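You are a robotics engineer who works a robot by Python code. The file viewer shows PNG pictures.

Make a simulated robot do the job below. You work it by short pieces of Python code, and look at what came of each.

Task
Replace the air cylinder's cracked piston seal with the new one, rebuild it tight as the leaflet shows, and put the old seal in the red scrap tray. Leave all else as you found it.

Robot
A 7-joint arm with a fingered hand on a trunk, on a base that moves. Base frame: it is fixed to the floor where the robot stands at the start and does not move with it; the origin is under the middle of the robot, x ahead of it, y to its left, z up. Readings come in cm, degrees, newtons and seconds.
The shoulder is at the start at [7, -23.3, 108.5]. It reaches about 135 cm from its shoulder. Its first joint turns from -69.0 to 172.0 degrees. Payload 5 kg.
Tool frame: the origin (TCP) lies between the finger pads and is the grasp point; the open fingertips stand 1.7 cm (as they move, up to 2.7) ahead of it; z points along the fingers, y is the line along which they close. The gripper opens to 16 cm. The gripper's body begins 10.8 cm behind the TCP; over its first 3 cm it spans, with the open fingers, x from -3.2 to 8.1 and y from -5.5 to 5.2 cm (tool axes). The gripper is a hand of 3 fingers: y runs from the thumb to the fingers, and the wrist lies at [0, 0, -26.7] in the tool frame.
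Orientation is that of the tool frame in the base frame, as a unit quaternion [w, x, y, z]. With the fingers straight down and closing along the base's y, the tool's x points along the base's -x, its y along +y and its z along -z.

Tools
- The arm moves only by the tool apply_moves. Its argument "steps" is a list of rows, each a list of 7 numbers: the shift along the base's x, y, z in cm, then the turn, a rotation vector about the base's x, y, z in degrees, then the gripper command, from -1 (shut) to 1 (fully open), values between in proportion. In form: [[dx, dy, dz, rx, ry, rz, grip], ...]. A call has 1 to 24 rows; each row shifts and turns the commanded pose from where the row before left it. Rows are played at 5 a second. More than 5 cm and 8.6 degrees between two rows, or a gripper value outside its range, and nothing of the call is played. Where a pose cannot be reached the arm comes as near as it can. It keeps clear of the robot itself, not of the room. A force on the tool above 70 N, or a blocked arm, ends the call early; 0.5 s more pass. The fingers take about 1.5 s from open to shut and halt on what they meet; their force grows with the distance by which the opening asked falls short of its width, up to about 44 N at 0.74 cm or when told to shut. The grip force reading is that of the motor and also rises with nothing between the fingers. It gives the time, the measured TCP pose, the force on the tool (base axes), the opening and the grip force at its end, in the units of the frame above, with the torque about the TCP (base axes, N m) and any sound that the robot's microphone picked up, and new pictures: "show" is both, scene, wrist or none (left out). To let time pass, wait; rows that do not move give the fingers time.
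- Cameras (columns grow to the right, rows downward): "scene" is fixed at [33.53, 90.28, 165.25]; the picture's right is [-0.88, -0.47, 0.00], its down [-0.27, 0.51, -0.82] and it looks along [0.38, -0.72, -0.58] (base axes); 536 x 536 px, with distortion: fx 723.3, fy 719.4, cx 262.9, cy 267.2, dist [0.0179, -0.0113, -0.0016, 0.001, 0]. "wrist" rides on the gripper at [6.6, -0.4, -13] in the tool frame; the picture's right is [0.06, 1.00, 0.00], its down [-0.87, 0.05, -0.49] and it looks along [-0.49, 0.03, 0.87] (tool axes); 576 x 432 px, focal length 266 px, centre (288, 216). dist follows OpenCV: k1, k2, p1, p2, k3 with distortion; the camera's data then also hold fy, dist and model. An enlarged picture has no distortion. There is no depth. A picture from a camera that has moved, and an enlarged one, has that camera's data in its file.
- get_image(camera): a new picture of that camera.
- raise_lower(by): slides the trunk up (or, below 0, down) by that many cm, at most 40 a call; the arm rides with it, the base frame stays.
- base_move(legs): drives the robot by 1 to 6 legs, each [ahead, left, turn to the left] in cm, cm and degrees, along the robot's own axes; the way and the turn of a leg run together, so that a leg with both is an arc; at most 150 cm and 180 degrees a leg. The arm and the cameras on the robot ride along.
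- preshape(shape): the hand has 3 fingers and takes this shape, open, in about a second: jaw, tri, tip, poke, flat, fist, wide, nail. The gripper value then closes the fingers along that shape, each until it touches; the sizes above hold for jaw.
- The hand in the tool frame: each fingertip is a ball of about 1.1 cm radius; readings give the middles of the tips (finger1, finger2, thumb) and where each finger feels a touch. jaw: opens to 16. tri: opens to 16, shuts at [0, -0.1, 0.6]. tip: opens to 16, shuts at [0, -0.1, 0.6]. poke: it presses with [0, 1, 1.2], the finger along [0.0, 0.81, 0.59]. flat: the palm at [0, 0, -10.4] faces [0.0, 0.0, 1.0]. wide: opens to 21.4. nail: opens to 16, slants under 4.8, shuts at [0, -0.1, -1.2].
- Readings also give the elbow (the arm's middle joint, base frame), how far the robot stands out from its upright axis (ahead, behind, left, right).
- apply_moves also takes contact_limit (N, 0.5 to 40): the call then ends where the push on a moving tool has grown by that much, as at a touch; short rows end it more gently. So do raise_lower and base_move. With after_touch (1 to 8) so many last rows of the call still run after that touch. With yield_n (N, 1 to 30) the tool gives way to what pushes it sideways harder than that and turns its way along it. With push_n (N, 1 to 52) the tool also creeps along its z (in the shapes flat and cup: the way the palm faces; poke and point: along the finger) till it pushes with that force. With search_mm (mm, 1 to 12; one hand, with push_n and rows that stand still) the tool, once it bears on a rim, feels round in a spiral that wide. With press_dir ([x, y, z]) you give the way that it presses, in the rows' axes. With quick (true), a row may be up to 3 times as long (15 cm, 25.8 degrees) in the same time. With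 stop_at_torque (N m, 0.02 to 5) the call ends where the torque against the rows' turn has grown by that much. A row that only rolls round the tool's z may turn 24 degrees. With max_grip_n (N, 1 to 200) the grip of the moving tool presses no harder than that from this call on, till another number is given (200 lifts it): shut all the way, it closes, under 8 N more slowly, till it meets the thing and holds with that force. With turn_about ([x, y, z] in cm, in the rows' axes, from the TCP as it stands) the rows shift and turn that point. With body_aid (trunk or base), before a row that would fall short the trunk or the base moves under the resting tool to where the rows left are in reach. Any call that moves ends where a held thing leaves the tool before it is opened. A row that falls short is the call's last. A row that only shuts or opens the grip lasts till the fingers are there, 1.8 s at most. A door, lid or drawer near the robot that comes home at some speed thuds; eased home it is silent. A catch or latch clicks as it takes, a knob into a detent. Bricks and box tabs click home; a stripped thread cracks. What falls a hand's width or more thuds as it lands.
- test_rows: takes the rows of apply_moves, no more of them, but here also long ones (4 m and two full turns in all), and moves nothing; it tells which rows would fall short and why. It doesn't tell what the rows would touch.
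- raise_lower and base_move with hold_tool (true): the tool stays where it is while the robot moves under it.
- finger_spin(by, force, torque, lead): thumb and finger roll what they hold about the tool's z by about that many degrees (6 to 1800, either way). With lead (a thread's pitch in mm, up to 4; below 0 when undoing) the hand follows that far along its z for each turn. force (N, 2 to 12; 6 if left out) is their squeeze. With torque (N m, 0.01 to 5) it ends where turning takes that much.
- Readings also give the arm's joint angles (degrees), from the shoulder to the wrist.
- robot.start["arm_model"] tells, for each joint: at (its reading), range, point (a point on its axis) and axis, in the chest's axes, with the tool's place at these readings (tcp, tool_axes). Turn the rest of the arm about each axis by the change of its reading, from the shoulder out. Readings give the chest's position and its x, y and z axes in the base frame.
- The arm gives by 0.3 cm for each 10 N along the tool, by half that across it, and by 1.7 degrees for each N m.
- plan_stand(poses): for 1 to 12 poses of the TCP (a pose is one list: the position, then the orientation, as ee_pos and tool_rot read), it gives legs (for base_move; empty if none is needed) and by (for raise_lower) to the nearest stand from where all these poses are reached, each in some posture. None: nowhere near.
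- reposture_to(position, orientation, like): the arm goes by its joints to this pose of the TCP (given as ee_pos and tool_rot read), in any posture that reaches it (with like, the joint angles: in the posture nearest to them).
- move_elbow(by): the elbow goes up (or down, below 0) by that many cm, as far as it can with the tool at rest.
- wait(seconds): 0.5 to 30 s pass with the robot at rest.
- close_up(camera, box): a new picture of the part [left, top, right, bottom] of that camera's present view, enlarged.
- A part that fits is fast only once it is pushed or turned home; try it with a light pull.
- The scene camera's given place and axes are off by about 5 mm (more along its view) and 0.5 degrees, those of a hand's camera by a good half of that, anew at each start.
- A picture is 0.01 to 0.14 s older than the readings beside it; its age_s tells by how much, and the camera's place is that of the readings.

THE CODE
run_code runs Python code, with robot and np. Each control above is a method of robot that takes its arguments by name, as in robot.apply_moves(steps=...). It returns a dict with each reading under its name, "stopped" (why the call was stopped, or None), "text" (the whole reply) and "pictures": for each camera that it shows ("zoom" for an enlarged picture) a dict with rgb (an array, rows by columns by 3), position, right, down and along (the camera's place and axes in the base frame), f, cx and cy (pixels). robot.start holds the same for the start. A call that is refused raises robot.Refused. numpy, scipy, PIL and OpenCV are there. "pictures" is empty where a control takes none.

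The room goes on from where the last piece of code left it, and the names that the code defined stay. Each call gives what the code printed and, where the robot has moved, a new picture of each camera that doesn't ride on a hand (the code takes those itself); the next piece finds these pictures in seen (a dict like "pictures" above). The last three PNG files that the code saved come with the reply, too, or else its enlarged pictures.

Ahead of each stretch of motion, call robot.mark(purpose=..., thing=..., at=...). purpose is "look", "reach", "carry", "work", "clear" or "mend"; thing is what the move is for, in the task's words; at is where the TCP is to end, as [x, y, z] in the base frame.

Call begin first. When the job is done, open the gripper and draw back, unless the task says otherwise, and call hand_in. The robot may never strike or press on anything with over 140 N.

Request:
begin()

```text
The code runs in /workdir/runs/start0.
time: 0.0
ee_pos: [62.26, -50.51, 113.21]
tool_rot: [-0.001, 0.0, 1.0, 0.0]
force: [-0.7, 0.4, -0.2]
torque: [0.05, 0.0, -0.01]
gripper_width: 15.99
finger_force: 0.1
shape: jaw
fingertips: [[1.52, 9.04, 0.76], [-1.52, 9.01, 0.7], [0.04, -9.15, 0.49]]
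joint angles: [-9.9, 140.5, 17.2, 104.8, -75.1, 47.5, 34.1]
elbow: [18.32, -58.06, 151.07]
trunk travel left (down, up): [-47.5, 46.5]
robot x, y, heading: [-0.17, 0.31, 0.3]
stands out: [68.4, 28.0, 28.0, 68.8]
chest position: [0.25, -0.51, 108.49]
chest axes: [[1.0, 0.0, -0.0028], [0.0, 1.0, 0.0048], [0.0028, -0.0048, 1.0]]
at 0 s; pictures: scene
```

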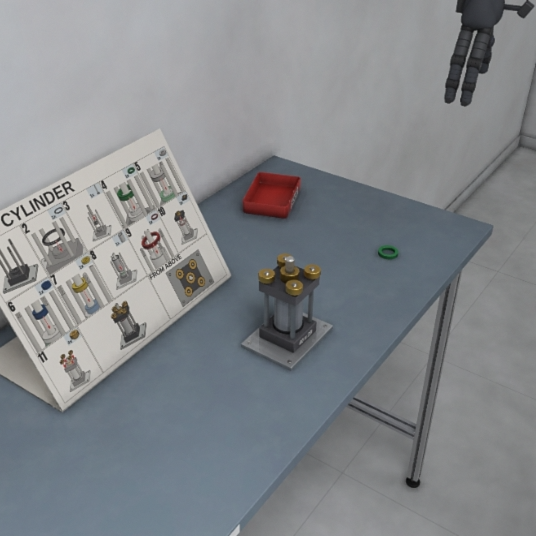

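```python
print(robot.start.keys())
print(robot.start['text'])
print(robot.start['arm_model'])
from PIL import Image
def sv(r,name,key='zoom'):
    p=r['pictures'][key]; Image.fromarray(p['rgb']).save(name); return p
z1=sv(robot.close_up(camera='scene',box=[0,120,240,420]),'a.png')
z2=sv(robot.close_up(camera='scene',box=[230,240,350,375]),'b.png')
w=sv(robot.get_image(camera='wrist'),'c.png','wrist')
print({k:v for k,v in z1.items() if k!='rgb'}, z1['rgb'].shape)
print({k:v for k,v in w.items() if k!='rgb'})
```

```text
dict_keys(['stopped', 'text', 'time', 'ee_pos', 'tool_rot', 'force', 'torque', 'gripper_width', 'finger_force', 'shape', 'fingertips', 'joint angles', 'elbow', 'trunk travel left (down, up)', 'robot x, y, heading', 'stands out', 'chest position', 'chest axes', 'pictures', 'arm_model'])
time: 0.0
ee_pos: [62.26, -50.51, 113.21]
tool_rot: [-0.001, 0.0, 1.0, 0.0]
force: [-0.7, 0.4, -0.2]
torque: [0.05, 0.0, -0.01]
gripper_width: 15.99
finger_force: 0.1
shape: jaw
fingertips: [[1.52, 9.04, 0.76], [-1.52, 9.01, 0.7], [0.04, -9.15, 0.49]]
joint angles: [-9.9, 140.5, 17.2, 104.8, -75.1, 47.5, 34.1]
elbow: [18.32, -58.06, 151.07]
trunk travel left (down, up): [-47.5, 46.5]
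robot x, y, heading: [-0.17, 0.31, 0.3]
stands out: [68.4, 28.0, 28.0, 68.8]
chest position: [0.25, -0.51, 108.49]
chest axes: [[1.0, 0.0, -0.0028], [0.0, 1.0, 0.0048], [0.0028, -0.0048, 1.0]]
{'at': [-9.85, 140.47, 17.17, 104.84, -75.09, 47.48, 34.08], 'range': [[-66.0, 170.0], [-23.0, 147.0], [-147.0, 147.0], [2.0, 144.0], [-84.0, 84.0], [-115.0, 115.0], [-172.0, 172.0]], 'point': [[6.7, -14.0, 0.14], [6.7, -22.8, 0.18], [8.89, -33.46, 13.04], [17.66, -57.48, 43.14], [57.58, -43.35, 38.6], [61.49, -49.16, 32.31], [61.52, -49.21, 26.81]], 'axis': [[0.0, -1.0, 0.0048], [-0.9857, 0.0008, 0.1684], [0.1299, -0.6329, 0.7633], [-0.1886, 0.74, 0.6456], [0.3748, -0.5534, 0.7438], [0.8286, 0.5598, -0.001], [0.0048, -0.0089, -0.9999]], 'slides': [False, False, False, False, False, False, False], 'tcp': [61.62, -49.4, 5.63], 'tool_axes': [[-1.0, 0.0006, -0.0048], [0.0007, 1.0, -0.0089], [0.0048, -0.0089, -0.9999]]}
{'position': array([ 33.53,  90.28, 165.25]), 'right': array([-0.8837, -0.468 ,  0.    ]), 'down': array([-0.2693,  0.5085, -0.8179]), 'along': array([ 0.3828, -0.7227, -0.5754]), 'f': 1286.2, 'cx': 486.8, 'cy': 262.6, 'age_s': 0.049} (536, 536, 3)
{'position': array([ 55.6 , -50.95, 126.05]), 'right': array([-6.160e-02,  9.981e-01, -3.000e-04]), 'down': array([0.8688, 0.0537, 0.4923]), 'along': array([ 0.4913,  0.0301, -0.8705]), 'f': 265.9, 'cx': 288.0, 'cy': 216.0, 'age_s': 0.034}
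at 0 s; pictures: a.png, b.png, c.png
```

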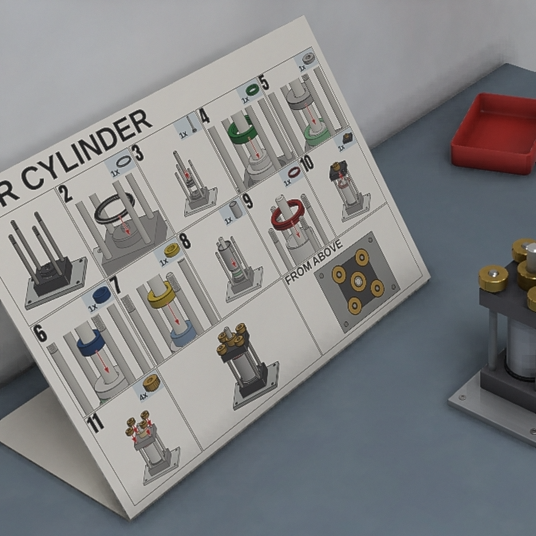

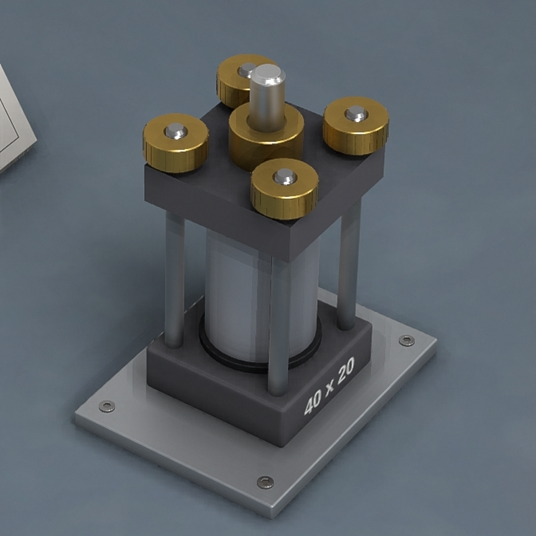

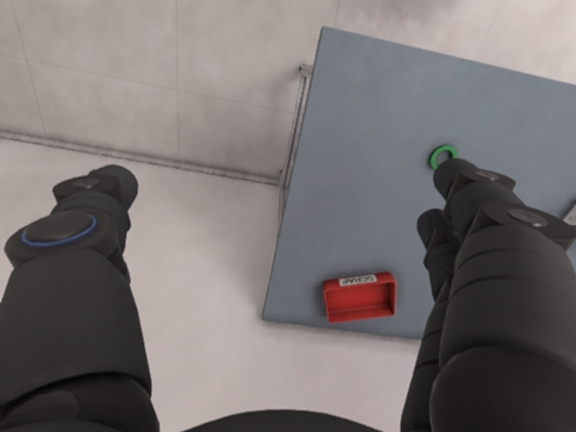

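```python
sv(robot.close_up(camera='scene',box=[0,195,90,300]),'a.png')
sv(robot.close_up(camera='scene',box=[70,165,160,255]),'b.png')
sv(robot.close_up(camera='scene',box=[115,140,205,230]),'c.png')
```

```text
at 0 s; pictures: a.png, b.png, c.png
```

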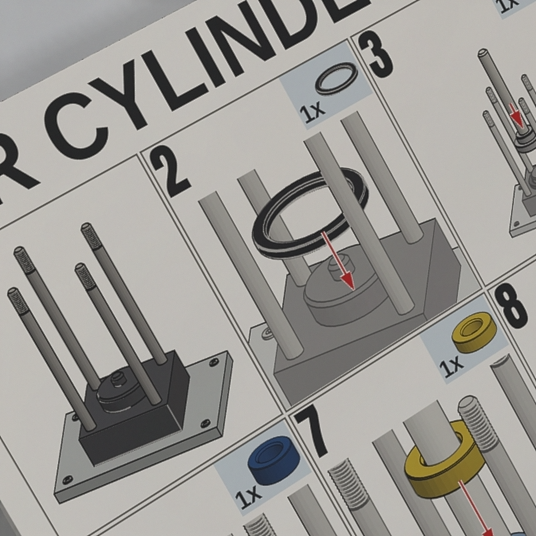

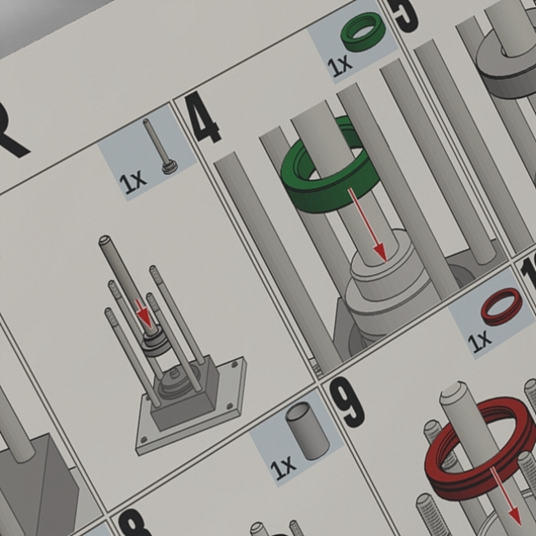

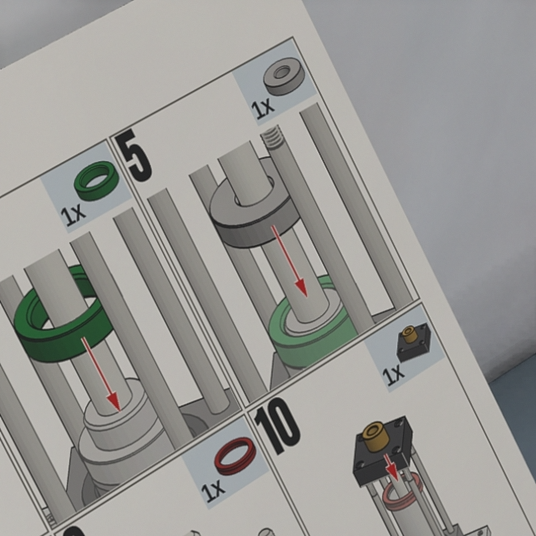

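```python
sv(robot.close_up(camera='scene',box=[10,255,110,355]),'a.png')
sv(robot.close_up(camera='scene',box=[100,205,200,305]),'b.png')
sv(robot.close_up(camera='scene',box=[40,290,165,415]),'c.png')
```

```text
at 0 s; pictures: a.png, b.png, c.png
```

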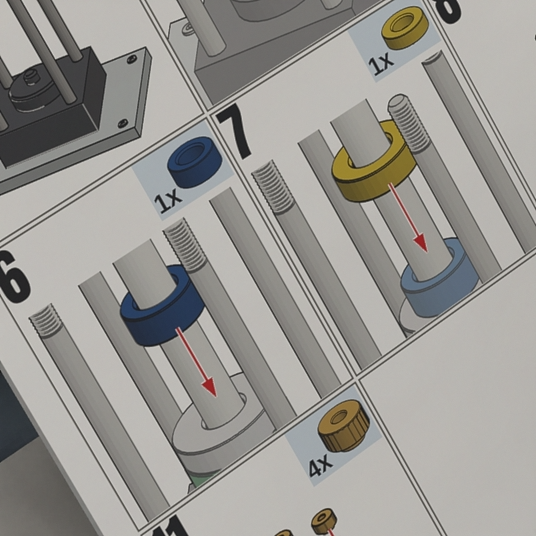

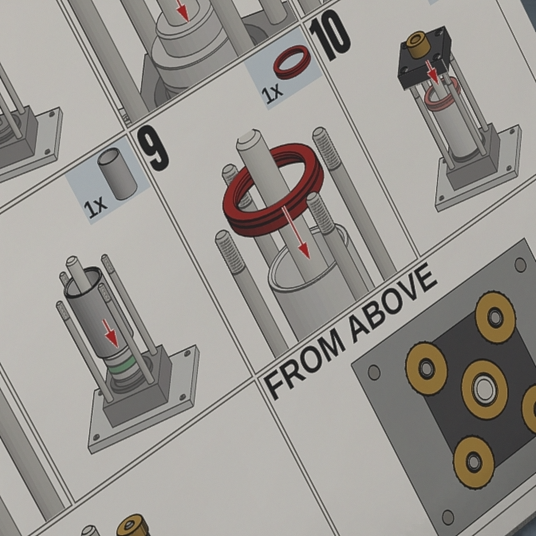

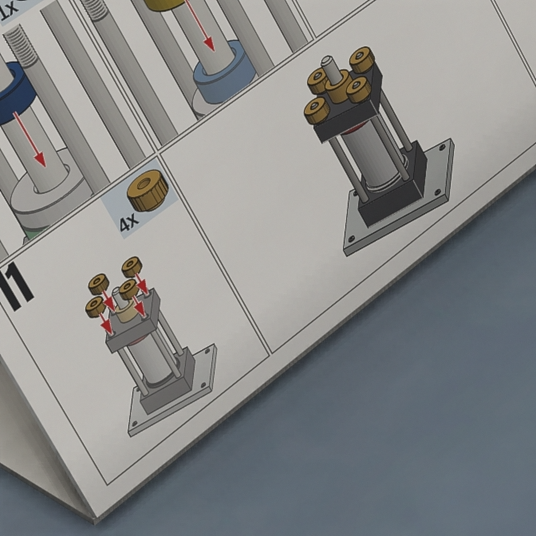

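```python
import cv2
def ray(p,u,v):
    if 'dist' in p and p.get('dist') is not None:
        K=np.array([[p['f'],0,p['cx']],[0,p.get('fy',p['f']),p['cy']],[0,0,1.]])
        x,y=cv2.undistortPoints(np.array([[[u,v]]],float),K,np.array(p['dist'],float))[0,0]
    else:
        x=(u-p['cx'])/p['f']; y=(v-p['cy'])/p.get('fy',p['f'])
    d=np.array(p['right'])*x+np.array(p['down'])*y+np.array(p['along'])
    return np.array(p['position'],float), d/np.linalg.norm(d)
def onz(p,u,v,z):
    o,d=ray(p,u,v); return o+d*(z-o[2])/d[2]
def proj(p,X):
    X=np.atleast_2d(np.array(X,float))-np.array(p['position'])
    x=X@np.array(p['right']);y=X@np.array(p['down']);z=X@np.array(p['along'])
    x=x/z;y=y/z
    if 'dist' in p and p.get('dist') is not None:
        k1,k2,p1,p2,k3=p['dist'];r2=x*x+y*y;c=1+k1*r2+k2*r2**2+k3*r2**3
        x,y=x*c+2*p1*x*y+p2*(r2+2*x*x), y*c+p1*(r2+2*y*y)+2*p2*x*y
    return np.stack([p['cx']+p['f']*x,p['cy']+p.get('fy',p['f'])*y],-1)
def tri(obs):
    A=np.zeros((3,3));b=np.zeros(3);R=[]
    for p,u,v in obs:
        o,d=ray(p,u,v);M=np.eye(3)-np.outer(d,d);A+=M;b+=M@o;R.append((o,M))
    X=np.linalg.solve(A,b)
    return X,[round(float(np.linalg.norm(M@(X-o))),3) for o,M in R]
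S0=robot.start['pictures']['scene']
print({k:v for k,v in S0.items() if k!='rgb'})
zg=sv(robot.close_up(camera='scene',box=[343,208,433,298]),'a.png')
zt=sv(robot.close_up(camera='scene',box=[227,145,317,235]),'b.png')
zw=sv(robot.close_up(camera='wrist',box=[396,120,492,192]),'c.png')
W0=w
print('ring',tri([(S0,388,252.5),(W0,443.5,157.5)]))
print('corner',tri([(S0,493,228),(W0,322,26.5)]))
print('corner2',tri([(S0,274,156),(W0,263,318)]))
```

```text
{'position': array([ 33.53,  90.28, 165.25]), 'right': array([-0.8837, -0.468 ,  0.    ]), 'down': array([-0.2693,  0.5085, -0.8179]), 'along': array([ 0.3828, -0.7227, -0.5754]), 'f': 723.3, 'cx': 262.9, 'cy': 267.2, 'fy': 719.4, 'dist': array([ 0.0179, -0.0113, -0.0016,  0.001 ,  0.    ]), 'model': 'radial', 'age_s': 0.049}
ring (array([ 66.86965446, -25.89260228,  85.42323496]), [0.299, 0.299])
corner (array([ 51.17183001, -46.82651465,  84.2719014 ]), [0.217, 0.217])
corner2 (array([106.41057261, -53.62467333,  84.92172082]), [0.452, 0.452])
at 0 s; pictures: a.png, b.png, c.png
```

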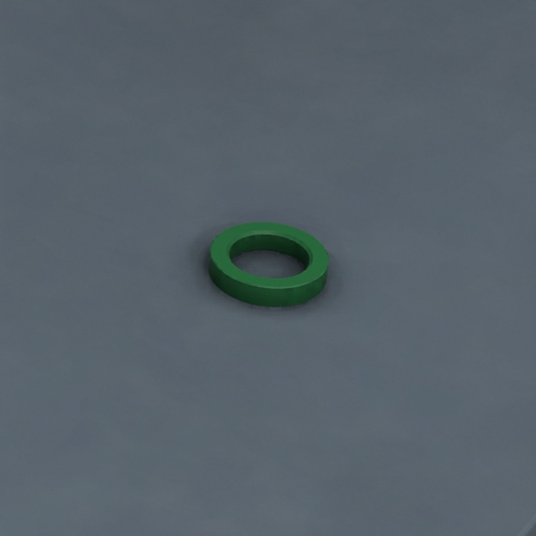

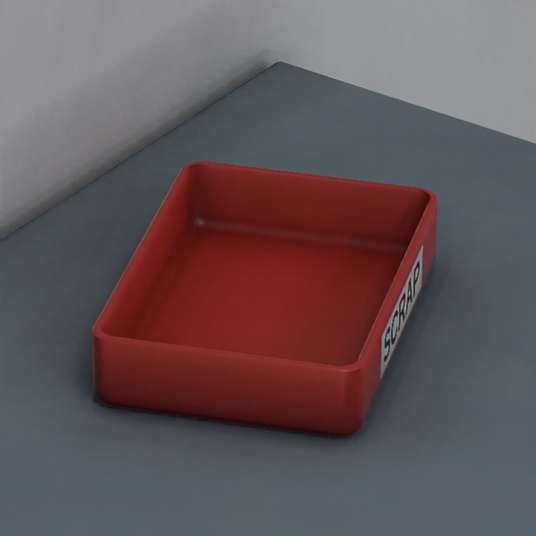

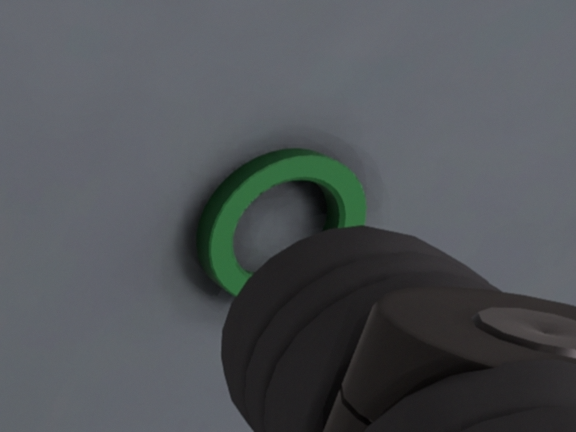

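```python
ZT=84.7
for n,(u,v) in dict(plateL=(76,424),plateB=(273,518),plateR=(437,349)).items(): print(n,onz(z2,u,v,ZT).round(2))
for n,(u,v) in dict(sL=(107,406),sB=(265,482),sR=(406,340)).items(): print(n,onz(z2,u,v,ZT+.6).round(2))
for n,(u,v) in dict(bL=(147,387),bB=(280,447),bR=(371,359)).items(): print(n,onz(z2,u,v,ZT+.6).round(2))
for z in [96,97,98,99,100]:
    print(z,[onz(z2,u,v,z)[:2].round(2).tolist() for u,v in [(176,130),(284,175),(355,112),(246,68)]])
for n,(u,v) in dict(c1=(493,228),c2=(274,156),e=(238,525),e2=(190,205),leafR=(231,278),leafL=(62,411),leafB=(0,371)).items(): print(n,onz(S0,u,v,ZT).round(1))
print('ring',onz(zg,269,255,ZT+.7),onz(zg,210,252,ZT+.7),onz(zg,328,260,ZT+.7))
for u,v in [(94,330),(360,372),(437,193),(190,161)]: print('tray',onz(zt,u,v,ZT+3).round(1))
za=sv(robot.close_up(camera='scene',box=[245,240,335,330]),'a.png')
zb=sv(robot.close_up(camera='scene',box=[240,280,336,376]),'b.png')
```

```text
plateL [79.41 11.37 84.7 ]
plateB [69.51 12.63 84.7 ]
plateR [67.86 -0.33 84.7 ]
sL [78.47 10.35 85.3 ]
sB [70.47 11.45 85.3 ]
sR [69.04  0.42 85.3 ]
bL [77.55  8.47 85.3 ]
bB [70.86  9.24 85.3 ]
bR [69.86  2.3  85.3 ]
96 [[78.31, 4.43], [72.95, 5.16], [72.25, -0.25], [77.77, -1.04]]
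97 [[77.66, 5.67], [72.38, 6.39], [71.69, 1.06], [77.13, 0.28]]
98 [[77.01, 6.91], [71.81, 7.62], [71.13, 2.37], [76.49, 1.6]]
99 [[76.37, 8.15], [71.24, 8.85], [70.58, 3.67], [75.86, 2.91]]
100 [[75.72, 9.39], [70.67, 10.08], [70.02, 4.98], [75.22, 4.23]]
c1 [ 51.3 -46.   84.7]
c2 [107.2 -54.7  84.7]
e [62.9 41.6 84.7]
e2 [112.5 -24.5  84.7]
leafR [90.8 -4.9 84.7]
leafL [96.1 36.7 84.7]
leafB [110.8  34.6  84.7]
ring [ 67.38307744 -26.62448231  85.4       ] [ 69.1911403 -25.8711296  85.4      ] [ 65.53881127 -27.26181803  85.4       ]
tray [100.7 -27.2  87.7]
tray [ 90.8 -29.   87.7]
tray [ 94.2 -42.5  87.7]
tray [103.8 -40.4  87.7]
at 0 s; pictures: a.png, b.png
```

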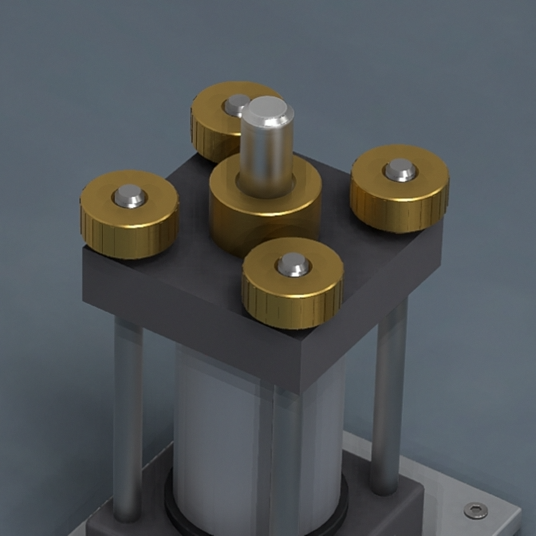

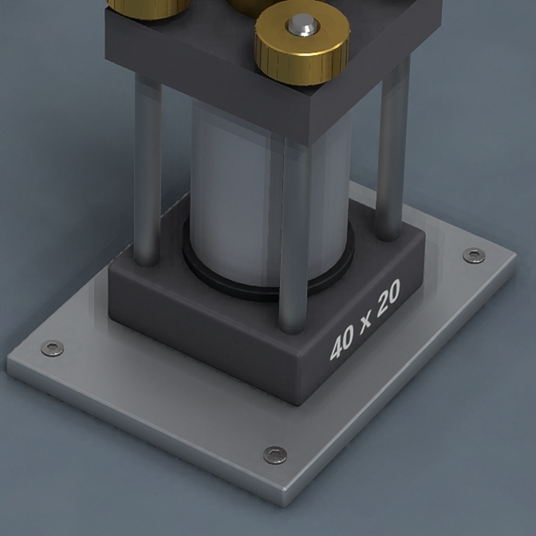

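```python
from scipy.spatial.transform import Rotation as Rot
def q2R(q): return Rot.from_quat([q[1],q[2],q[3],q[0]])
def R2q(R):
    x,y,z,w=R.as_quat(); return [w,x,y,z]
R0=q2R([0,0,1,0])
def RY(psi): return Rot.from_euler('z',psi,degrees=True)*R0
def yaw_of(r):
    y=q2R(r['tool_rot']).apply([0,1,0]); return np.degrees(np.arctan2(-y[0],y[1]))
C0=np.array([73.7,5.4])
def zat(p,u,v,xy):
    o,d=ray(p,u,v); t=np.dot(np.array(xy)-o[:2],d[:2])/np.dot(d[:2],d[:2]); return o+t*d
print('rodtop',zat(za,267,108,C0),'boss top',zat(za,265,180,C0))
nb=C0+Rot.from_euler('z',-7.3,degrees=True).apply([-2.65,2.65,0])[:2]
print('nut top',zat(za,292,266,nb),'stud',zat(za,292,259,nb))
cb=C0+Rot.from_euler('z',-7.3,degrees=True).apply([-3.5,3.5,0])[:2]
print('cap top',zat(za,302,337,cb),'cap bottom',zat(za,302,392,cb),'block top',zat(zb,300,351,cb),zat(zb,300,405,cb))
poses=[[70.8,3.1,98]+R2q(RY(37.7)),[76.6,7.7,98]+R2q(RY(37.7)),[71.4,8.3,98]+R2q(RY(-52.3)),[76,2.5,98]+R2q(RY(-52.3)),[73.7,5.4,89]+R2q(RY(-7.3)),[73.7,5.4,112]+R2q(RY(-7.3)),[67,-26,85.5]+R2q(RY(-7.3)),[97,-35,90]+R2q(RY(-7.3))]
print(robot.plan_stand(poses=poses)['text'])
robot.mark(purpose='reach',thing='first nut',at=[70.8,3.1,98])
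r=robot.preshape(shape='nail'); print(r['text'])
w=sv(robot.get_image(camera='wrist'),'c.png','wrist')
```

```text
rodtop [ 73.70254566   5.40120484 101.00016015] boss top [73.7058161   5.40275299 98.65568527]
nut top [71.44898726  8.38412615 98.51471744] stud [71.45408916  8.38649188 98.74220182]
cap top [70.6679096   9.31397795 97.08471247] cap bottom [70.62465865  9.29417068 95.25955677] block top [70.72841966  9.34178309 87.56129078] [70.68151935  9.32022225 85.45644478]
legs: [[7.5, 0.0, 0.0]]
by: 0.0
time: 0.9
ee_pos: [62.27, -50.53, 113.19]
tool_rot: [-0.001, 0.0, 1.0, 0.001]
force: [0.4, -0.1, -0.9]
torque: [-0.02, -0.02, -0.03]
gripper_width: 15.99
finger_force: 0.2
shape: nail
fingertips: [[1.52, 9.04, 0.76], [-1.52, 9.01, 0.7], [0.04, -9.15, 0.49]]
joint angles: [-9.9, 140.5, 17.1, 104.8, -75.1, 47.5, 34.0]
elbow: [18.08, -57.96, 151.07]
trunk travel left (down, up): [-47.5, 46.5]
robot x, y, heading: [-0.17, 0.31, 0.3]
stands out: [68.4, 28.0, 28.0, 68.8]
chest position: [0.25, -0.51, 108.49]
chest axes: [[1.0, 0.0, -0.0028], [0.0, 1.0, 0.0048], [0.0028, -0.0048, 1.0]]
at 1 s; pictures: scene, c.png
```

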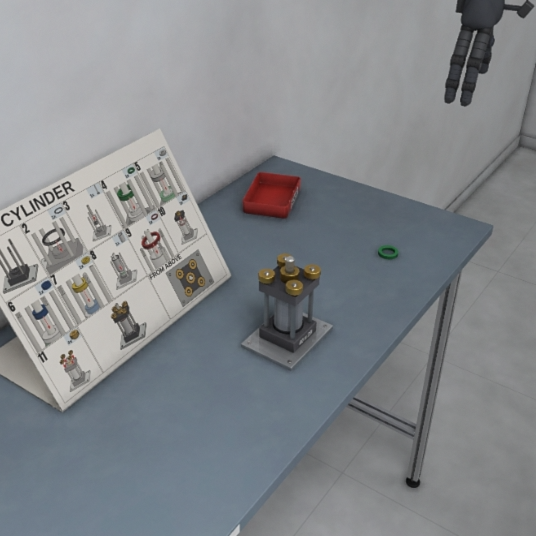

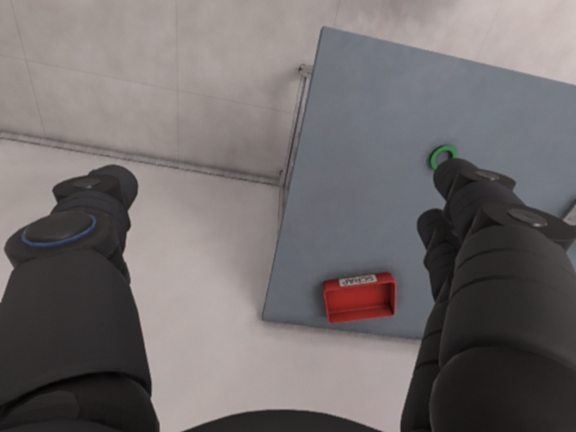

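```python
for p in poses:
    print(np.round(p,2), robot.plan_stand(poses=[p])['text'].replace('\n','; '))
def rows_to(p0,R_0,p1,R_1,g0,g1,n):
    dv=(R_1*R_0.inv()).as_rotvec(degrees=True); dp=np.array(p1)-np.array(p0)
    return [list(dp/n)+list(dv/n)+[g0+(g1-g0)*(i+1)/n] for i in range(n)]
print(robot.test_rows(steps=rows_to(r['ee_pos'],R0,[70.8,3.1,106],RY(37.7),1,-.4,12)+[[0,0,-8,0,0,0,-.4]])['text'])
print(robot.test_rows(steps=rows_to(r['ee_pos'],R0,[70.8,3.1,106],RY(-52.3),1,-.4,12)+[[0,0,-8,0,0,0,-.4]])['text'])
AM=robot.start['arm_model']
def fk(q):
    T=np.eye(4)
    for i in range(7):
        Rm=Rot.from_rotvec(np.array(AM['axis'][i])/np.linalg.norm(AM['axis'][i])*np.radians(q[i]-AM['at'][i])).as_matrix()
        P=np.array(AM['point'][i]);Ti=np.eye(4);Ti[:3,:3]=Rm;Ti[:3,3]=P-Rm@P;T=T@Ti
    return T[:3,:3]@np.array(AM['tcp'])+T[:3,3], T[:3,:3]@np.array(AM['tool_axes']).T
from scipy.optimize import least_squares
lo=np.array(AM['range'])[:,0];hi=np.array(AM['range'])[:,1]
def ik(p,R,chest,q0):
    def f(q):
        a,b=fk(q); return np.r_[a+chest-p,(Rot.from_matrix(b)*R.inv()).as_rotvec(degrees=True)*.5,0.05*((q-(lo+hi)/2)/((hi-lo)/2))**3]
    s=least_squares(f,q0,bounds=(lo,hi));return s.x.round(0),np.linalg.norm(s.fun[:6]).round(2)
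for ch in [[0.25,-.5,108.5],[10,-.5,108.5],[12,12,108.5],[12,12,118.5]]:
    print(ch)
    for p in poses: print('  ',p[:3],ik(np.array(p[:3]),q2R(p[3:]),np.array(ch),np.array(AM['at'])))
```

```text
[70.8   3.1  98.    0.   -0.32  0.95  0.  ] legs: []; by: 0.0
[76.6   7.7  98.    0.   -0.32  0.95  0.  ] legs: []; by: 0.0
[71.4   8.3  98.    0.    0.44  0.9   0.  ] legs: []; by: 0.0
[76.    2.5  98.    0.    0.44  0.9   0.  ] legs: []; by: 0.0
[7.37e+01 5.40e+00 8.90e+01 0.00e+00 6.00e-02 1.00e+00 0.00e+00] legs: []; by: 0.0
[7.37e+01 5.40e+00 1.12e+02 0.00e+00 6.00e-02 1.00e+00 0.00e+00] legs: []; by: 0.0
[ 6.70e+01 -2.60e+01  8.55e+01  0.00e+00  6.00e-02  1.00e+00  0.00e+00] legs: []; by: 0.0
[ 9.7e+01 -3.5e+01  9.0e+01  0.0e+00  6.0e-02  1.0e+00  0.0e+00] legs: [[7.5, 0.0, 0.0]]; by: 0.0
would fall short: row 8, 9, 10, 11, 12, 13 (row 8: joint 2, 5 at its end (1 is at the shoulder); short by 1.3 cm and 1.0 degrees; another posture of the arm reaches the last pose; with body_aid the robot looks for a place from which the rows are in reach)
fingertips at the last pose, as now bent (base frame): [[64.0, 9.5, 97.5], [66.3, 11.3, 97.5], [76.3, -4.0, 97.7]]
would fall short: row 8, 9, 10, 11, 12, 13 (row 8: joint 2, 5 at its end (1 is at the shoulder); short by 1.3 cm and 1.0 degrees; another posture of the arm reaches the last pose; with body_aid the robot looks for a place from which the rows are in reach)
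fingertips at the last pose, as now bent (base frame): [[76.9, 9.9, 97.5], [78.7, 7.6, 97.5], [63.4, -2.4, 97.7]]
[0.25, -0.5, 108.5]
   [70.8, 3.1, 98] (array([-66., 147.,  88., 112., -78.,  21.,  46.]), np.float64(8.77))
   [76.6, 7.7, 98] (array([-66., 147.,  85., 109., -70.,  19.,  44.]), np.float64(12.8))
   [71.4, 8.3, 98] (array([-66., 147.,  87., 113., -72.,  20., 139.]), np.float64(11.98))
   [76, 2.5, 98] (array([-66., 147.,  86., 107., -76.,  20., 131.]), np.float64(9.65))
   [73.7, 5.4, 89] (array([-66., 147.,  77., 113., -65.,  16.,  91.]), np.float64(10.86))
   [73.7, 5.4, 112] (array([-57., 147.,  88., 106., -77.,  29.,  89.]), np.float64(12.06))
   [67, -26, 85.5] (array([-45., 141.,  43., 119., -60.,  22.,  79.]), np.float64(0.0))
   [97, -35, 90] (array([-66., 147.,  62.,  68., -80.,  23.,  40.]), np.float64(2.67))
[10, -0.5, 108.5]
   [70.8, 3.1, 98] (array([-63., 147.,  89., 122., -77.,  25.,  56.]), np.float64(7.16))
   [76.6, 7.7, 98] (array([-66., 147.,  89., 117., -73.,  21.,  53.]), np.float64(10.78))
   [71.4, 8.3, 98] (array([-64., 147.,  89., 122., -72.,  23., 148.]), np.float64(10.43))
   [76, 2.5, 98] (array([-65., 147.,  89., 116., -79.,  23., 140.]), np.float64(7.55))
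   [73.7, 5.4, 89] (array([-66., 147.,  80., 122., -68.,  17., 100.]), np.float64(9.06))
   [73.7, 5.4, 112] (array([-52., 147.,  88., 114., -76.,  34.,  98.]), np.float64(9.84))
   [67, -26, 85.5] (array([-40., 137.,  42., 132., -59.,  20.,  87.]), np.float64(0.0))
   [97, -35, 90] (array([-54., 147.,  45.,  84., -69.,  32.,  52.]), np.float64(0.0))
[12, 12, 108.5]
   [70.8, 3.1, 98] (array([-52., 147.,  75., 123., -78.,  31.,  52.]), np.float64(0.0))
   [76.6, 7.7, 98] (array([-62., 147.,  86., 116., -84.,  25.,  47.]), np.float64(3.03))
   [71.4, 8.3, 98] (array([-62., 147.,  88., 122., -84.,  27., 144.]), np.float64(2.57))
   [76, 2.5, 98] (array([-57., 147.,  79., 116., -84.,  28., 134.]), np.float64(0.17))
   [73.7, 5.4, 89] (array([-66., 147.,  81., 122., -81.,  19.,  96.]), np.float64(1.1))
   [73.7, 5.4, 112] (array([-45., 147.,  80., 113., -84.,  40.,  88.]), np.float64(2.68))
   [67, -26, 85.5] (array([-28., 129.,  24., 131., -59.,  20.,  72.]), np.float64(0.0))
   [97, -35, 90] (array([-48., 144.,  30.,  84., -63.,  36.,  46.]), np.float64(0.0))
[12, 12, 118.5]
   [70.8, 3.1, 98] (array([-60., 147.,  73., 126., -75.,  20.,  54.]), np.float64(0.0))
   [76.6, 7.7, 98] (array([-66., 147.,  79., 119., -77.,  18.,  49.]), np.float64(2.99))
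   [71.4, 8.3, 98] (array([-66., 147.,  81., 125., -77.,  18., 146.]), np.float64(2.65))
   [76, 2.5, 98] (array([-64., 147.,  76., 119., -79.,  19., 137.]), np.float64(0.0))
   [73.7, 5.4, 89] (array([-66., 147.,  68., 124., -68.,  12.,  97.]), np.float64(2.36))
   [73.7, 5.4, 112] (array([-55., 147.,  83., 118., -84.,  31.,  93.]), np.float64(1.53))
   [67, -26, 85.5] (array([-39., 129.,  24., 131., -55.,   9.,  72.]), np.float64(0.0))
   [97, -35, 90] (array([-54., 142.,  31.,  85., -57.,  30.,  49.]), np.float64(0.0))
at 1 s; pictures: scene
```

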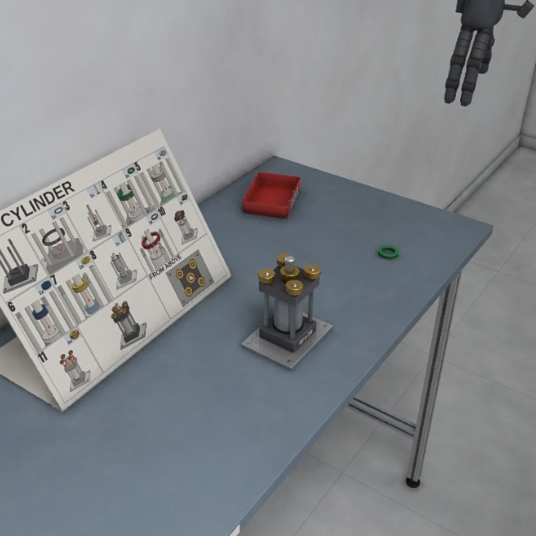

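```python
axs=[np.array(a)/np.linalg.norm(a) for a in AM['axis']];pts=[np.array(p) for p in AM['point']];at=np.array(AM['at']);tcp0=np.array(AM['tcp']);ta=np.array(AM['tool_axes']).T
def fk(q):
    Rm=np.eye(3);t=np.zeros(3)
    for i in range(7):
        Ri=cv2.Rodrigues(axs[i]*np.radians(q[i]-at[i]))[0]
        t=t+Rm@(pts[i]-Ri@pts[i]);Rm=Rm@Ri
    return Rm@tcp0+t,Rm@ta
def ikb(p,R,base,q0):
    x,y,th,z=base;Rz=Rot.from_euler('z',-th,degrees=True)
    pl=Rz.apply(np.array(p)-[x,y,z]);Rl=(Rz*R).as_matrix()
    def f(q):
        a,b=fk(q); return np.r_[a-pl,cv2.Rodrigues(b@Rl.T)[0].ravel()*30,0.05*((q-(lo+hi)/2)/((hi-lo)/2))**5]
    s=least_squares(f,np.clip(q0,lo+.1,hi-.1),bounds=(lo,hi),max_nfev=60);q=s.x
    return q.round(0),np.linalg.norm(s.fun[:6]).round(2),np.minimum(q-lo,hi-q).min().round(0)
T=[([73.7,5.4,98],37.7),([73.7,5.4,98],-52),([73.7,5.4,113],-7),([73.7,5.4,88],-7),([70,-12,86],-7),([84,-12,86],-7),([67,-26,86],-7),([97,-35,92],-7)]
rng=np.random.default_rng(0)
sol=set()
for k in range(25):
    q,e,m=ikb([73.7,5.4,98],RY(-7),[0,0,0,108.5],lo+(hi-lo)*rng.random(7))
    if e<.1: sol.add((tuple((q/5).round()*5),m))
for s in sol: print(np.array(s[0]),s[1])
for base in [[0,0,35,108.5],[10,10,30,108.5],[15,25,0,108.5],[15,35,0,108.5],[15,25,15,108.5],[15,20,25,108.5],[15,20,25,118.5],[18,35,10,108.5],[18,35,10,118.5],[18,30,10,100]]:
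    out=[ikb(p,RY(ps),base,at) for p,ps in T]
    print(base,[(float(o[1]),int(o[2])) for o in out],out[0][0],out[1][0])
```

```text
[ 125.   15. -105.   95.  -80.   30.   85.] 6.0
[ 135.   10. -125.  100.  -60.   40.   95.] 22.0
[ 145.    0. -140.  100.  -35.   45.  105.] 7.0
[ 120.   15. -105.   95.  -85.   30.   85.] 1.0
[0, 0, 35, 108.5] [(0.0, 7), (0.0, 7), (0.0, 7), (0.0, 12), (0.0, 14), (0.0, 15), (0.0, 9), (0.0, 13)] [-22. 140.  23. 118. -58.  36.  56.] [-33. 130.  43. 117. -77.  30. 142.]
[10, 10, 30, 108.5] [(0.0, 13), (0.0, 9), (0.0, 9), (0.0, 10), (0.0, 3), (0.0, 19), (0.0, 5), (0.0, 11)] [-20. 128.  35. 131. -71.  33.  57.] [-23. 126.  40. 131. -75.  32. 147.]
[15, 25, 0, 108.5] [(0.0, 3), (0.0, 6), (0.0, 2), (0.0, 3), (0.0, 12), (0.0, 5), (0.0, 16), (0.0, 5)] [-31. 144.  46. 126. -60.  34.  44.] [-36. 141.  53. 126. -67.  33. 133.]
[15, 35, 0, 108.5] [(0.0, 7), (0.0, 12), (0.0, 4), (0.0, 5), (0.0, 17), (0.0, 10), (0.0, 15), (0.0, 6)] [-23. 140.  33. 126. -59.  34.  33.] [-30. 135.  43. 126. -69.  33. 121.]
[15, 25, 15, 108.5] [(0.0, 10), (0.0, 11), (0.0, 7), (0.0, 8), (0.0, 7), (0.0, 18), (0.0, 8), (0.0, 13)] [-23. 126.  42. 133. -74.  33.  45.] [-21. 127.  39. 133. -72.  33. 135.]
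[15, 20, 25, 108.5] [(0.0, 7), (0.0, 7), (0.0, 10), (0.0, 3), (0.0, 1), (0.0, 9), (0.0, 5), (0.0, 9)] [-10. 125.  28. 137. -72.  34.  52.] [-11. 124.  30. 137. -73.  34. 142.]
[15, 20, 25, 118.5] [(0.0, 3), (0.0, 3), (0.0, 9), (0.0, 3), (0.0, 2), (0.0, 18), (0.0, 7), (0.0, 15)] [-21. 121.  29. 141. -70.  21.  55.] [-22. 120.  30. 141. -71.  21. 144.]
[18, 35, 10, 108.5] [(0.0, 6), (0.0, 10), (0.0, 9), (0.0, 7), (0.0, 11), (0.0, 16), (0.0, 8), (0.0, 14)] [-17. 122.  36. 134. -78.  32.  34.] [-13. 125.  30. 134. -73.  33. 124.]
[18, 35, 10, 118.5] [(0.0, 7), (0.0, 7), (0.0, 0), (0.0, 7), (0.0, 11), (0.0, 26), (0.0, 8), (0.0, 19)] [-21. 124.  25. 137. -65.  21.  37.] [-23. 122.  28. 137. -69.  21. 127.]
[18, 30, 10, 100] [(0.0, 13), (0.0, 11), (0.0, 4), (0.0, 9), (0.0, 9), (0.0, 14), (0.0, 7), (0.0, 15)] [ -9. 134.  32. 130. -69.  43.  37.] [-11. 132.  36. 130. -73.  43. 127.]
at 1 s; pictures: none, as the robot has not moved
```

```python
T=[([73.7,5.4,98],37.7),([73.7,5.4,98],-52),([73.7,5.4,111],-7),([73.7,5.4,88],-7),([68,-12,86],-7),([84,-12,86],-7),([72,20,86],-7),([67,-26,86],-7),([97,-35,92],-7)]
res=[]
for x in [5,11]:
  for y in [25,35,45]:
    for th in [0,10,20,30]:
        base=[x,y,th,108.5]
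        out=[ikb(p,RY(ps),base,at) for p,ps in T]
        res.append((min(o[2] if o[1]<.1 else -1 for o in out),base,[int(o[2]) if o[1]<.1 else -1 for o in out],out[0][0],out[1][0]))
res.sort(key=lambda a:-a[0])
for a in res[:10]: print(a)
```

```text
(np.float64(8.0), [11, 45, 10, 108.5], [12, 16, 10, 18, 8, 16, 13, 13, 15], array([ -9., 126.,  14., 122., -72.,  32.,  17.]), array([ -8., 129.,  11., 122., -68.,  33., 107.]))
(np.float64(7.0), [5, 25, 30, 108.5], [8, 10, 8, 15, 8, 19, 13, 7, 10], array([ -0., 122.,  10., 126., -76.,  31.,  35.]), array([  0., 124.,   8., 126., -74.,  32., 125.]))
(np.float64(7.0), [5, 45, 20, 108.5], [7, 16, 7, 13, 10, 18, 16, 11, 11], array([  3., 123.,  -0., 117., -77.,  30.,  12.]), array([  3., 128.,  -5., 118., -68.,  33., 103.]))
(np.float64(7.0), [5, 45, 30, 108.5], [13, 7, 8, 7, 8, 11, 8, 15, 13], array([ 22., 130., -26., 120., -71.,  32.,  11.]), array([ 25., 126., -24., 120., -77.,  30., 100.]))
(np.float64(7.0), [11, 25, 20, 108.5], [10, 12, 10, 10, 8, 15, 8, 7, 12], array([-16., 125.,  30., 130., -74.,  32.,  42.]), array([-15., 126.,  28., 130., -72.,  32., 131.]))
(np.float64(7.0), [11, 45, 20, 108.5], [12, 7, 7, 8, 8, 17, 9, 10, 12], array([ 12., 126.,  -9., 125., -72.,  32.,  16.]), array([ 13., 123.,  -6., 125., -77.,  31., 105.]))
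(np.float64(6.0), [5, 35, 30, 108.5], [12, 6, 9, 7, 8, 18, 12, 9, 10], array([ 14., 126., -11., 124., -72.,  32.,  24.]), array([ 15., 123.,  -9., 124., -78.,  31., 113.]))
(np.float64(6.0), [11, 35, 20, 108.5], [6, 15, 8, 12, 7, 16, 8, 8, 13], array([ -1., 121.,  14., 129., -78.,  31.,  29.]), array([  1., 128.,   5., 129., -68.,  33., 119.]))
(np.float64(5.0), [5, 25, 20, 108.5], [16, 11, 10, 18, 9, 16, 5, 7, 14], array([-17., 131.,  24., 123., -67.,  33.,  37.]), array([-20., 128.,  30., 123., -73.,  32., 126.]))
(np.float64(5.0), [5, 35, 20, 108.5], [11, 7, 10, 17, 7, 18, 15, 11, 5], array([ -8., 126.,  13., 121., -73.,  32.,  25.]), array([ -9., 122.,  18., 121., -77.,  30., 114.]))
at 1 s; pictures: none, as the robot has not moved
```

```python
robot.mark(purpose='reach',thing='first nut of the air cylinder',at=[76,-3,113])
r=robot.base_move(legs=[[11,38.5,8]]); print(r['text'])
W1=sv(robot.get_image(camera='wrist'),'c.png','wrist')
print({k:v for k,v in W1.items() if k!='rgb'})
```

```text
time: 3.7
ee_pos: [77.06, -3.29, 113.28]
tool_rot: [-0.001, -0.067, 0.998, 0.0]
force: [-0.4, 0.0, 1.1]
torque: [-0.02, -0.02, 0.01]
gripper_width: 16.0
finger_force: 0.1
shape: nail
fingertips: [[1.44, 9.0, 0.64], [-1.56, 9.04, 0.61], [0.04, -9.15, 0.49]]
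joint angles: [-9.9, 140.5, 17.2, 104.8, -75.1, 47.5, 34.1]
elbow: [34.29, -16.79, 151.41]
trunk travel left (down, up): [-47.5, 46.5]
robot x, y, heading: [8.53, 38.31, 7.8]
stands out: [68.4, 28.0, 28.0, 68.7]
chest position: [8.85, 37.99, 108.47]
chest axes: [[0.991, 0.134, -0.0029], [-0.134, 0.991, 0.0044], [0.0035, -0.0039, 1.0]]
{'position': array([ 70.51,  -4.76, 126.12]), 'right': array([-1.958e-01,  9.806e-01,  7.000e-04]), 'down': array([0.8549, 0.1703, 0.4901]), 'along': array([ 0.4805,  0.0966, -0.8717]), 'f': 265.9, 'cx': 288.0, 'cy': 216.0, 'age_s': 0.032}
at 4 s; pictures: scene, c.png
```

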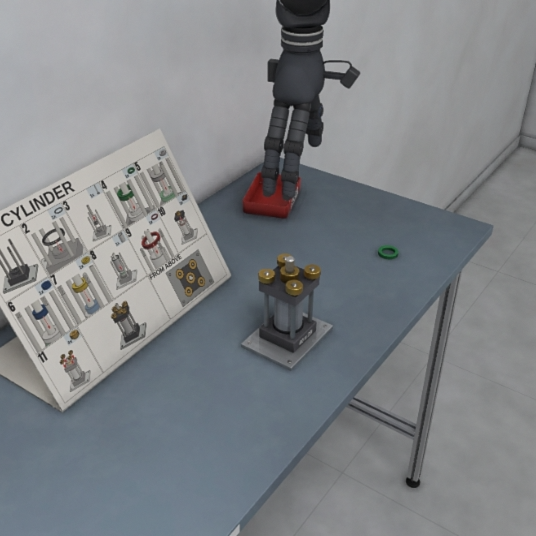

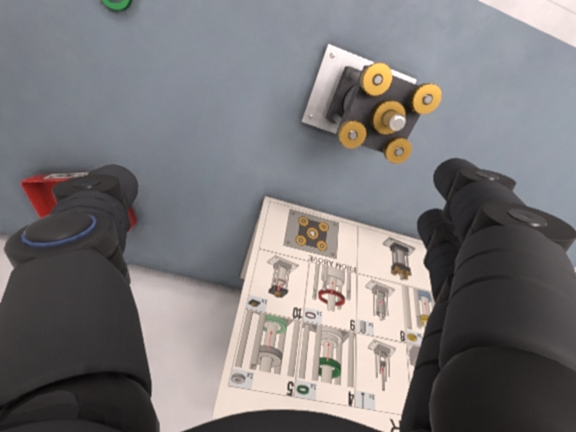

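```python
r1=r
Z1=sv(robot.close_up(camera='wrist',box=[290,40,460,168]),'a.png')
p=robot.close_up(camera='wrist',box=[220,305,360,410])['pictures']['zoom']; Image.fromarray(p['rgb'][::-1,::-1]).save('b.png')
p=robot.close_up(camera='wrist',box=[240,205,400,325])['pictures']['zoom']; Image.fromarray(p['rgb'][::-1,::-1]).save('c.png')
```

```text
at 4 s; pictures: a.png, b.png, c.png
```

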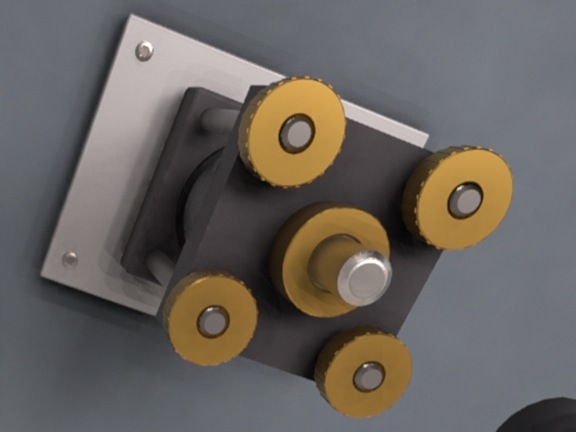

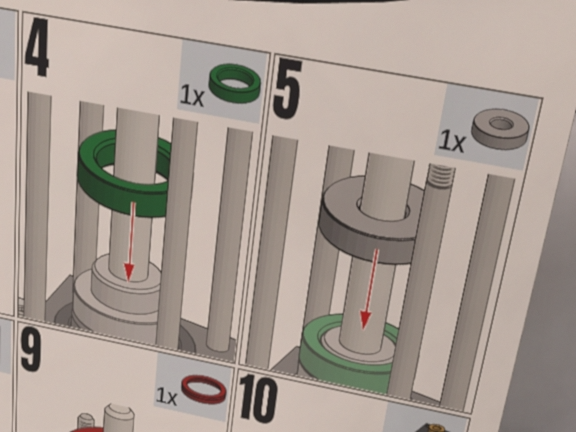

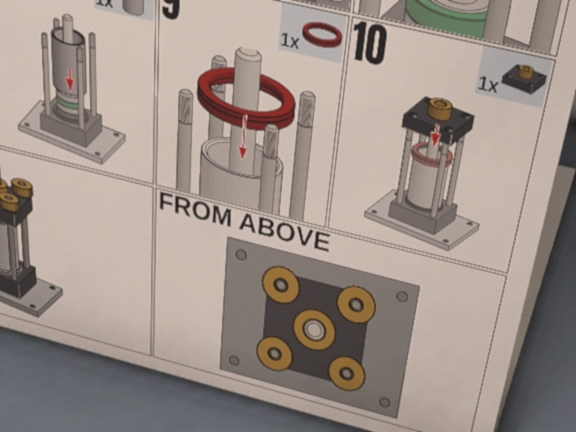

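```python
pw=dict(A=(298.5,133.5),B=(466,200.5),C=(370,377),D=(213,322),rod=(365,278))   # A near-right, B near-left, C far-left, D far-right
ps=dict(A=(400,166),B=(292,260),C=(129,192),D=(238,101),rod=(267,108))
P={}
for k in pw:
    P[k],e=tri([(Z1,*pw[k]),(za,*ps[k])]);print(k,P[k].round(2),e)
print(np.mean([P[k] for k in 'ABCD'],0))
for a,b in ['AB','BC','CD','DA']: d=P[b]-P[a];print(np.linalg.norm(d).round(2),np.degrees(np.arctan2(d[1],d[0])).round(1))
print('screw',tri([(Z1,144,50),(zb,473,255)]))
print('ring',tri([(W1,116,-2),(zg,269,258)]))
for k in pw: print(k,onz(Z1,*pw[k],98.9 if k!='rod' else 101.1).round(2))
```

```text
A [70.22  3.58 99.07] [0.323, 0.323]
B [70.9   8.76 99.05] [0.346, 0.346]
C [76.08  8.11 99.03] [0.321, 0.321]
D [75.44  2.88 99.04] [0.322, 0.322]
rod [ 73.15   5.84 101.34] [0.317, 0.317]
[73.15958558  5.83476134 99.04702063]
5.22 82.5
5.21 -7.2
5.26 -97.0
5.26 172.4
screw (array([68.45506227,  0.80327172, 85.77393057]), [0.401, 0.401])
ring (array([ 67.42808261, -26.51773237,  85.30082509]), [0.091, 0.091])
A [69.92  3.52 98.9 ]
B [70.58  8.7  98.9 ]
C [75.79  8.05 98.9 ]
D [75.15  2.81 98.9 ]
rod [ 72.87   5.82 101.1 ]
at 4 s; pictures: none, as the robot has not moved
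```

```python
ST={'r':r1,'g':1.0}
LOG=[]
def G(wd): return float(np.clip(wd/8-1,-1,1))
def brief(r):
    keys=['time','ee_pos','force','torque','gripper_width','finger_force','fingertips']
    s=' '.join(f"{k}={np.round(r[k],2).tolist()}" for k in keys if k in r)
    R=q2R(r['tool_rot']);tz=R.apply([0,0,1])
    std={'stopped','text','time','ee_pos','tool_rot','force','torque','gripper_width','finger_force','shape','fingertips','joint angles','elbow','trunk travel left (down, up)','robot x, y, heading','stands out','chest position','chest axes','pictures'}
    ex={k:r[k] for k in r if k not in std}
    print(s,'yaw=%.1f'%yaw_of(r),'tilt=',np.degrees(tz[:2]).round(1).tolist(),'q=',np.round(r['joint angles']).tolist(),'STOP=',r['stopped'],ex if ex else '')
def do(rows,quiet=False,**kw):
    rows=[[float(x) for x in a] for a in rows]
    r=robot.apply_moves(steps=rows,**kw);ST['r']=r;ST['g']=rows[-1][6];LOG.append(r)
    if not quiet: brief(r)
    return r
def path_rows(wps,R1=None,g=None,v=3.5,blend=2.0,rot_span=(0,1),g_span=(0,1),nmin=2):
    r=ST['r'];p0=np.array(r['ee_pos'],float);Ra=q2R(r['tool_rot'])
    W=[p0]+[np.array(w,float) for w in wps]
    pts_=[W[0]]
    for i in range(1,len(W)-1):
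        a,b,c=W[i-1],W[i],W[i+1];la=np.linalg.norm(b-a);lc=np.linalg.norm(c-b)
        if la<1e-6 or lc<1e-6: continue
        bl=blend[i-1] if np.ndim(blend) else blend
        s=b+(a-b)/la*min(bl,la/2);e=b+(c-b)/lc*min(bl,lc/2)
        for t in np.linspace(0,1,12): pts_.append((1-t)**2*s+2*t*(1-t)*b+t*t*e)
    pts_.append(W[-1]);pts_=np.array(pts_)
    L=np.r_[0,np.cumsum(np.linalg.norm(np.diff(pts_,axis=0),axis=1))]+np.arange(len(pts_))*1e-9
    dv=(R1*Ra.inv()).as_rotvec(degrees=True) if R1 is not None else np.zeros(3)
    g0=ST['g'];g1=g0 if g is None else g
    n=max(nmin,int(np.ceil(L[-1]/v*1.3)))
    while True:
        t=np.linspace(0,1,n+1);s=0.4*t+0.6*(3*t*t-2*t**3)
        Pp=np.stack([np.interp(s*L[-1],L,pts_[:,k]) for k in range(3)],1)
        fr=np.clip((s-rot_span[0])/(rot_span[1]-rot_span[0]),0,1);fg=np.clip((s-g_span[0])/(g_span[1]-g_span[0]),0,1)
        if np.diff(fr).max()*np.linalg.norm(dv)<8.4 and np.linalg.norm(np.diff(Pp,axis=0),axis=1).max()<4.9: break
        n+=1
    return [list(Pp[i+1]-Pp[i])+list(dv*(fr[i+1]-fr[i]))+[g0+(g1-g0)*fg[i+1]] for i in range(n)]
def go(wps,psi=None,g=None,R1=None,kw={},**k):
    if np.ndim(wps)==1: wps=[wps]
    if psi is not None: R1=RY(psi)
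    rows=path_rows(wps,R1,g,**k)
    while len(rows)>24:
        r=do(rows[:24],**kw);rows=rows[24:]
        if r['stopped']: return r
    return do(rows,**kw)
def zoomw(name,c=(288,205),hw=96):
    p=sv(robot.close_up(camera='wrist',box=[int(c[0]-hw),int(c[1]-hw*.75),int(c[0]+hw),int(c[1]+hw*.75)]),name);p['r']=ST['r'];return p
def zooms(name,X,hw=45):
    c=proj(S0,X)[0];p=sv(robot.close_up(camera='scene',box=[int(c[0]-hw),int(c[1]-hw),int(c[0]+hw),int(c[1]+hw)]),name);return p
def fullw(name):
    p=sv(robot.get_image(camera='wrist'),name,'wrist');p['r']=ST['r'];return p
Z1['r']=r1
robot.mark(purpose='reach',thing='first nut',at=[70.1,3.55,104])
r=go([[72,1.5,109],[70.1,3.55,104]],psi=37.7,g=G(4.2),blend=4,v=2.5)
F2=fullw('a.png');Z2=zoomw('b.png',c=(288,195),hw=110);zs=zooms('c.png',[70.1,3.5,102],60)
```

```text
time=6.5 ee_pos=[70.07, 3.71, 104.15] force=[0.9, -0.6, 0.7] torque=[0.02, 0.01, 0.0] gripper_width=3.88 finger_force=0.0 fingertips=[[1.54, 2.97, -1.23], [-1.52, 2.99, -1.17], [-0.03, -3.19, -1.27]] yaw=37.6 tilt= [-0.1, 0.1] q= [-9.0, 136.0, 20.0, 122.0, -67.0, 40.0, 24.0] STOP= None {"joints allow a turn about the tool's z of": [150.0, -190.0]}
at 7 s; pictures: scene, a.png, b.png, c.png
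```

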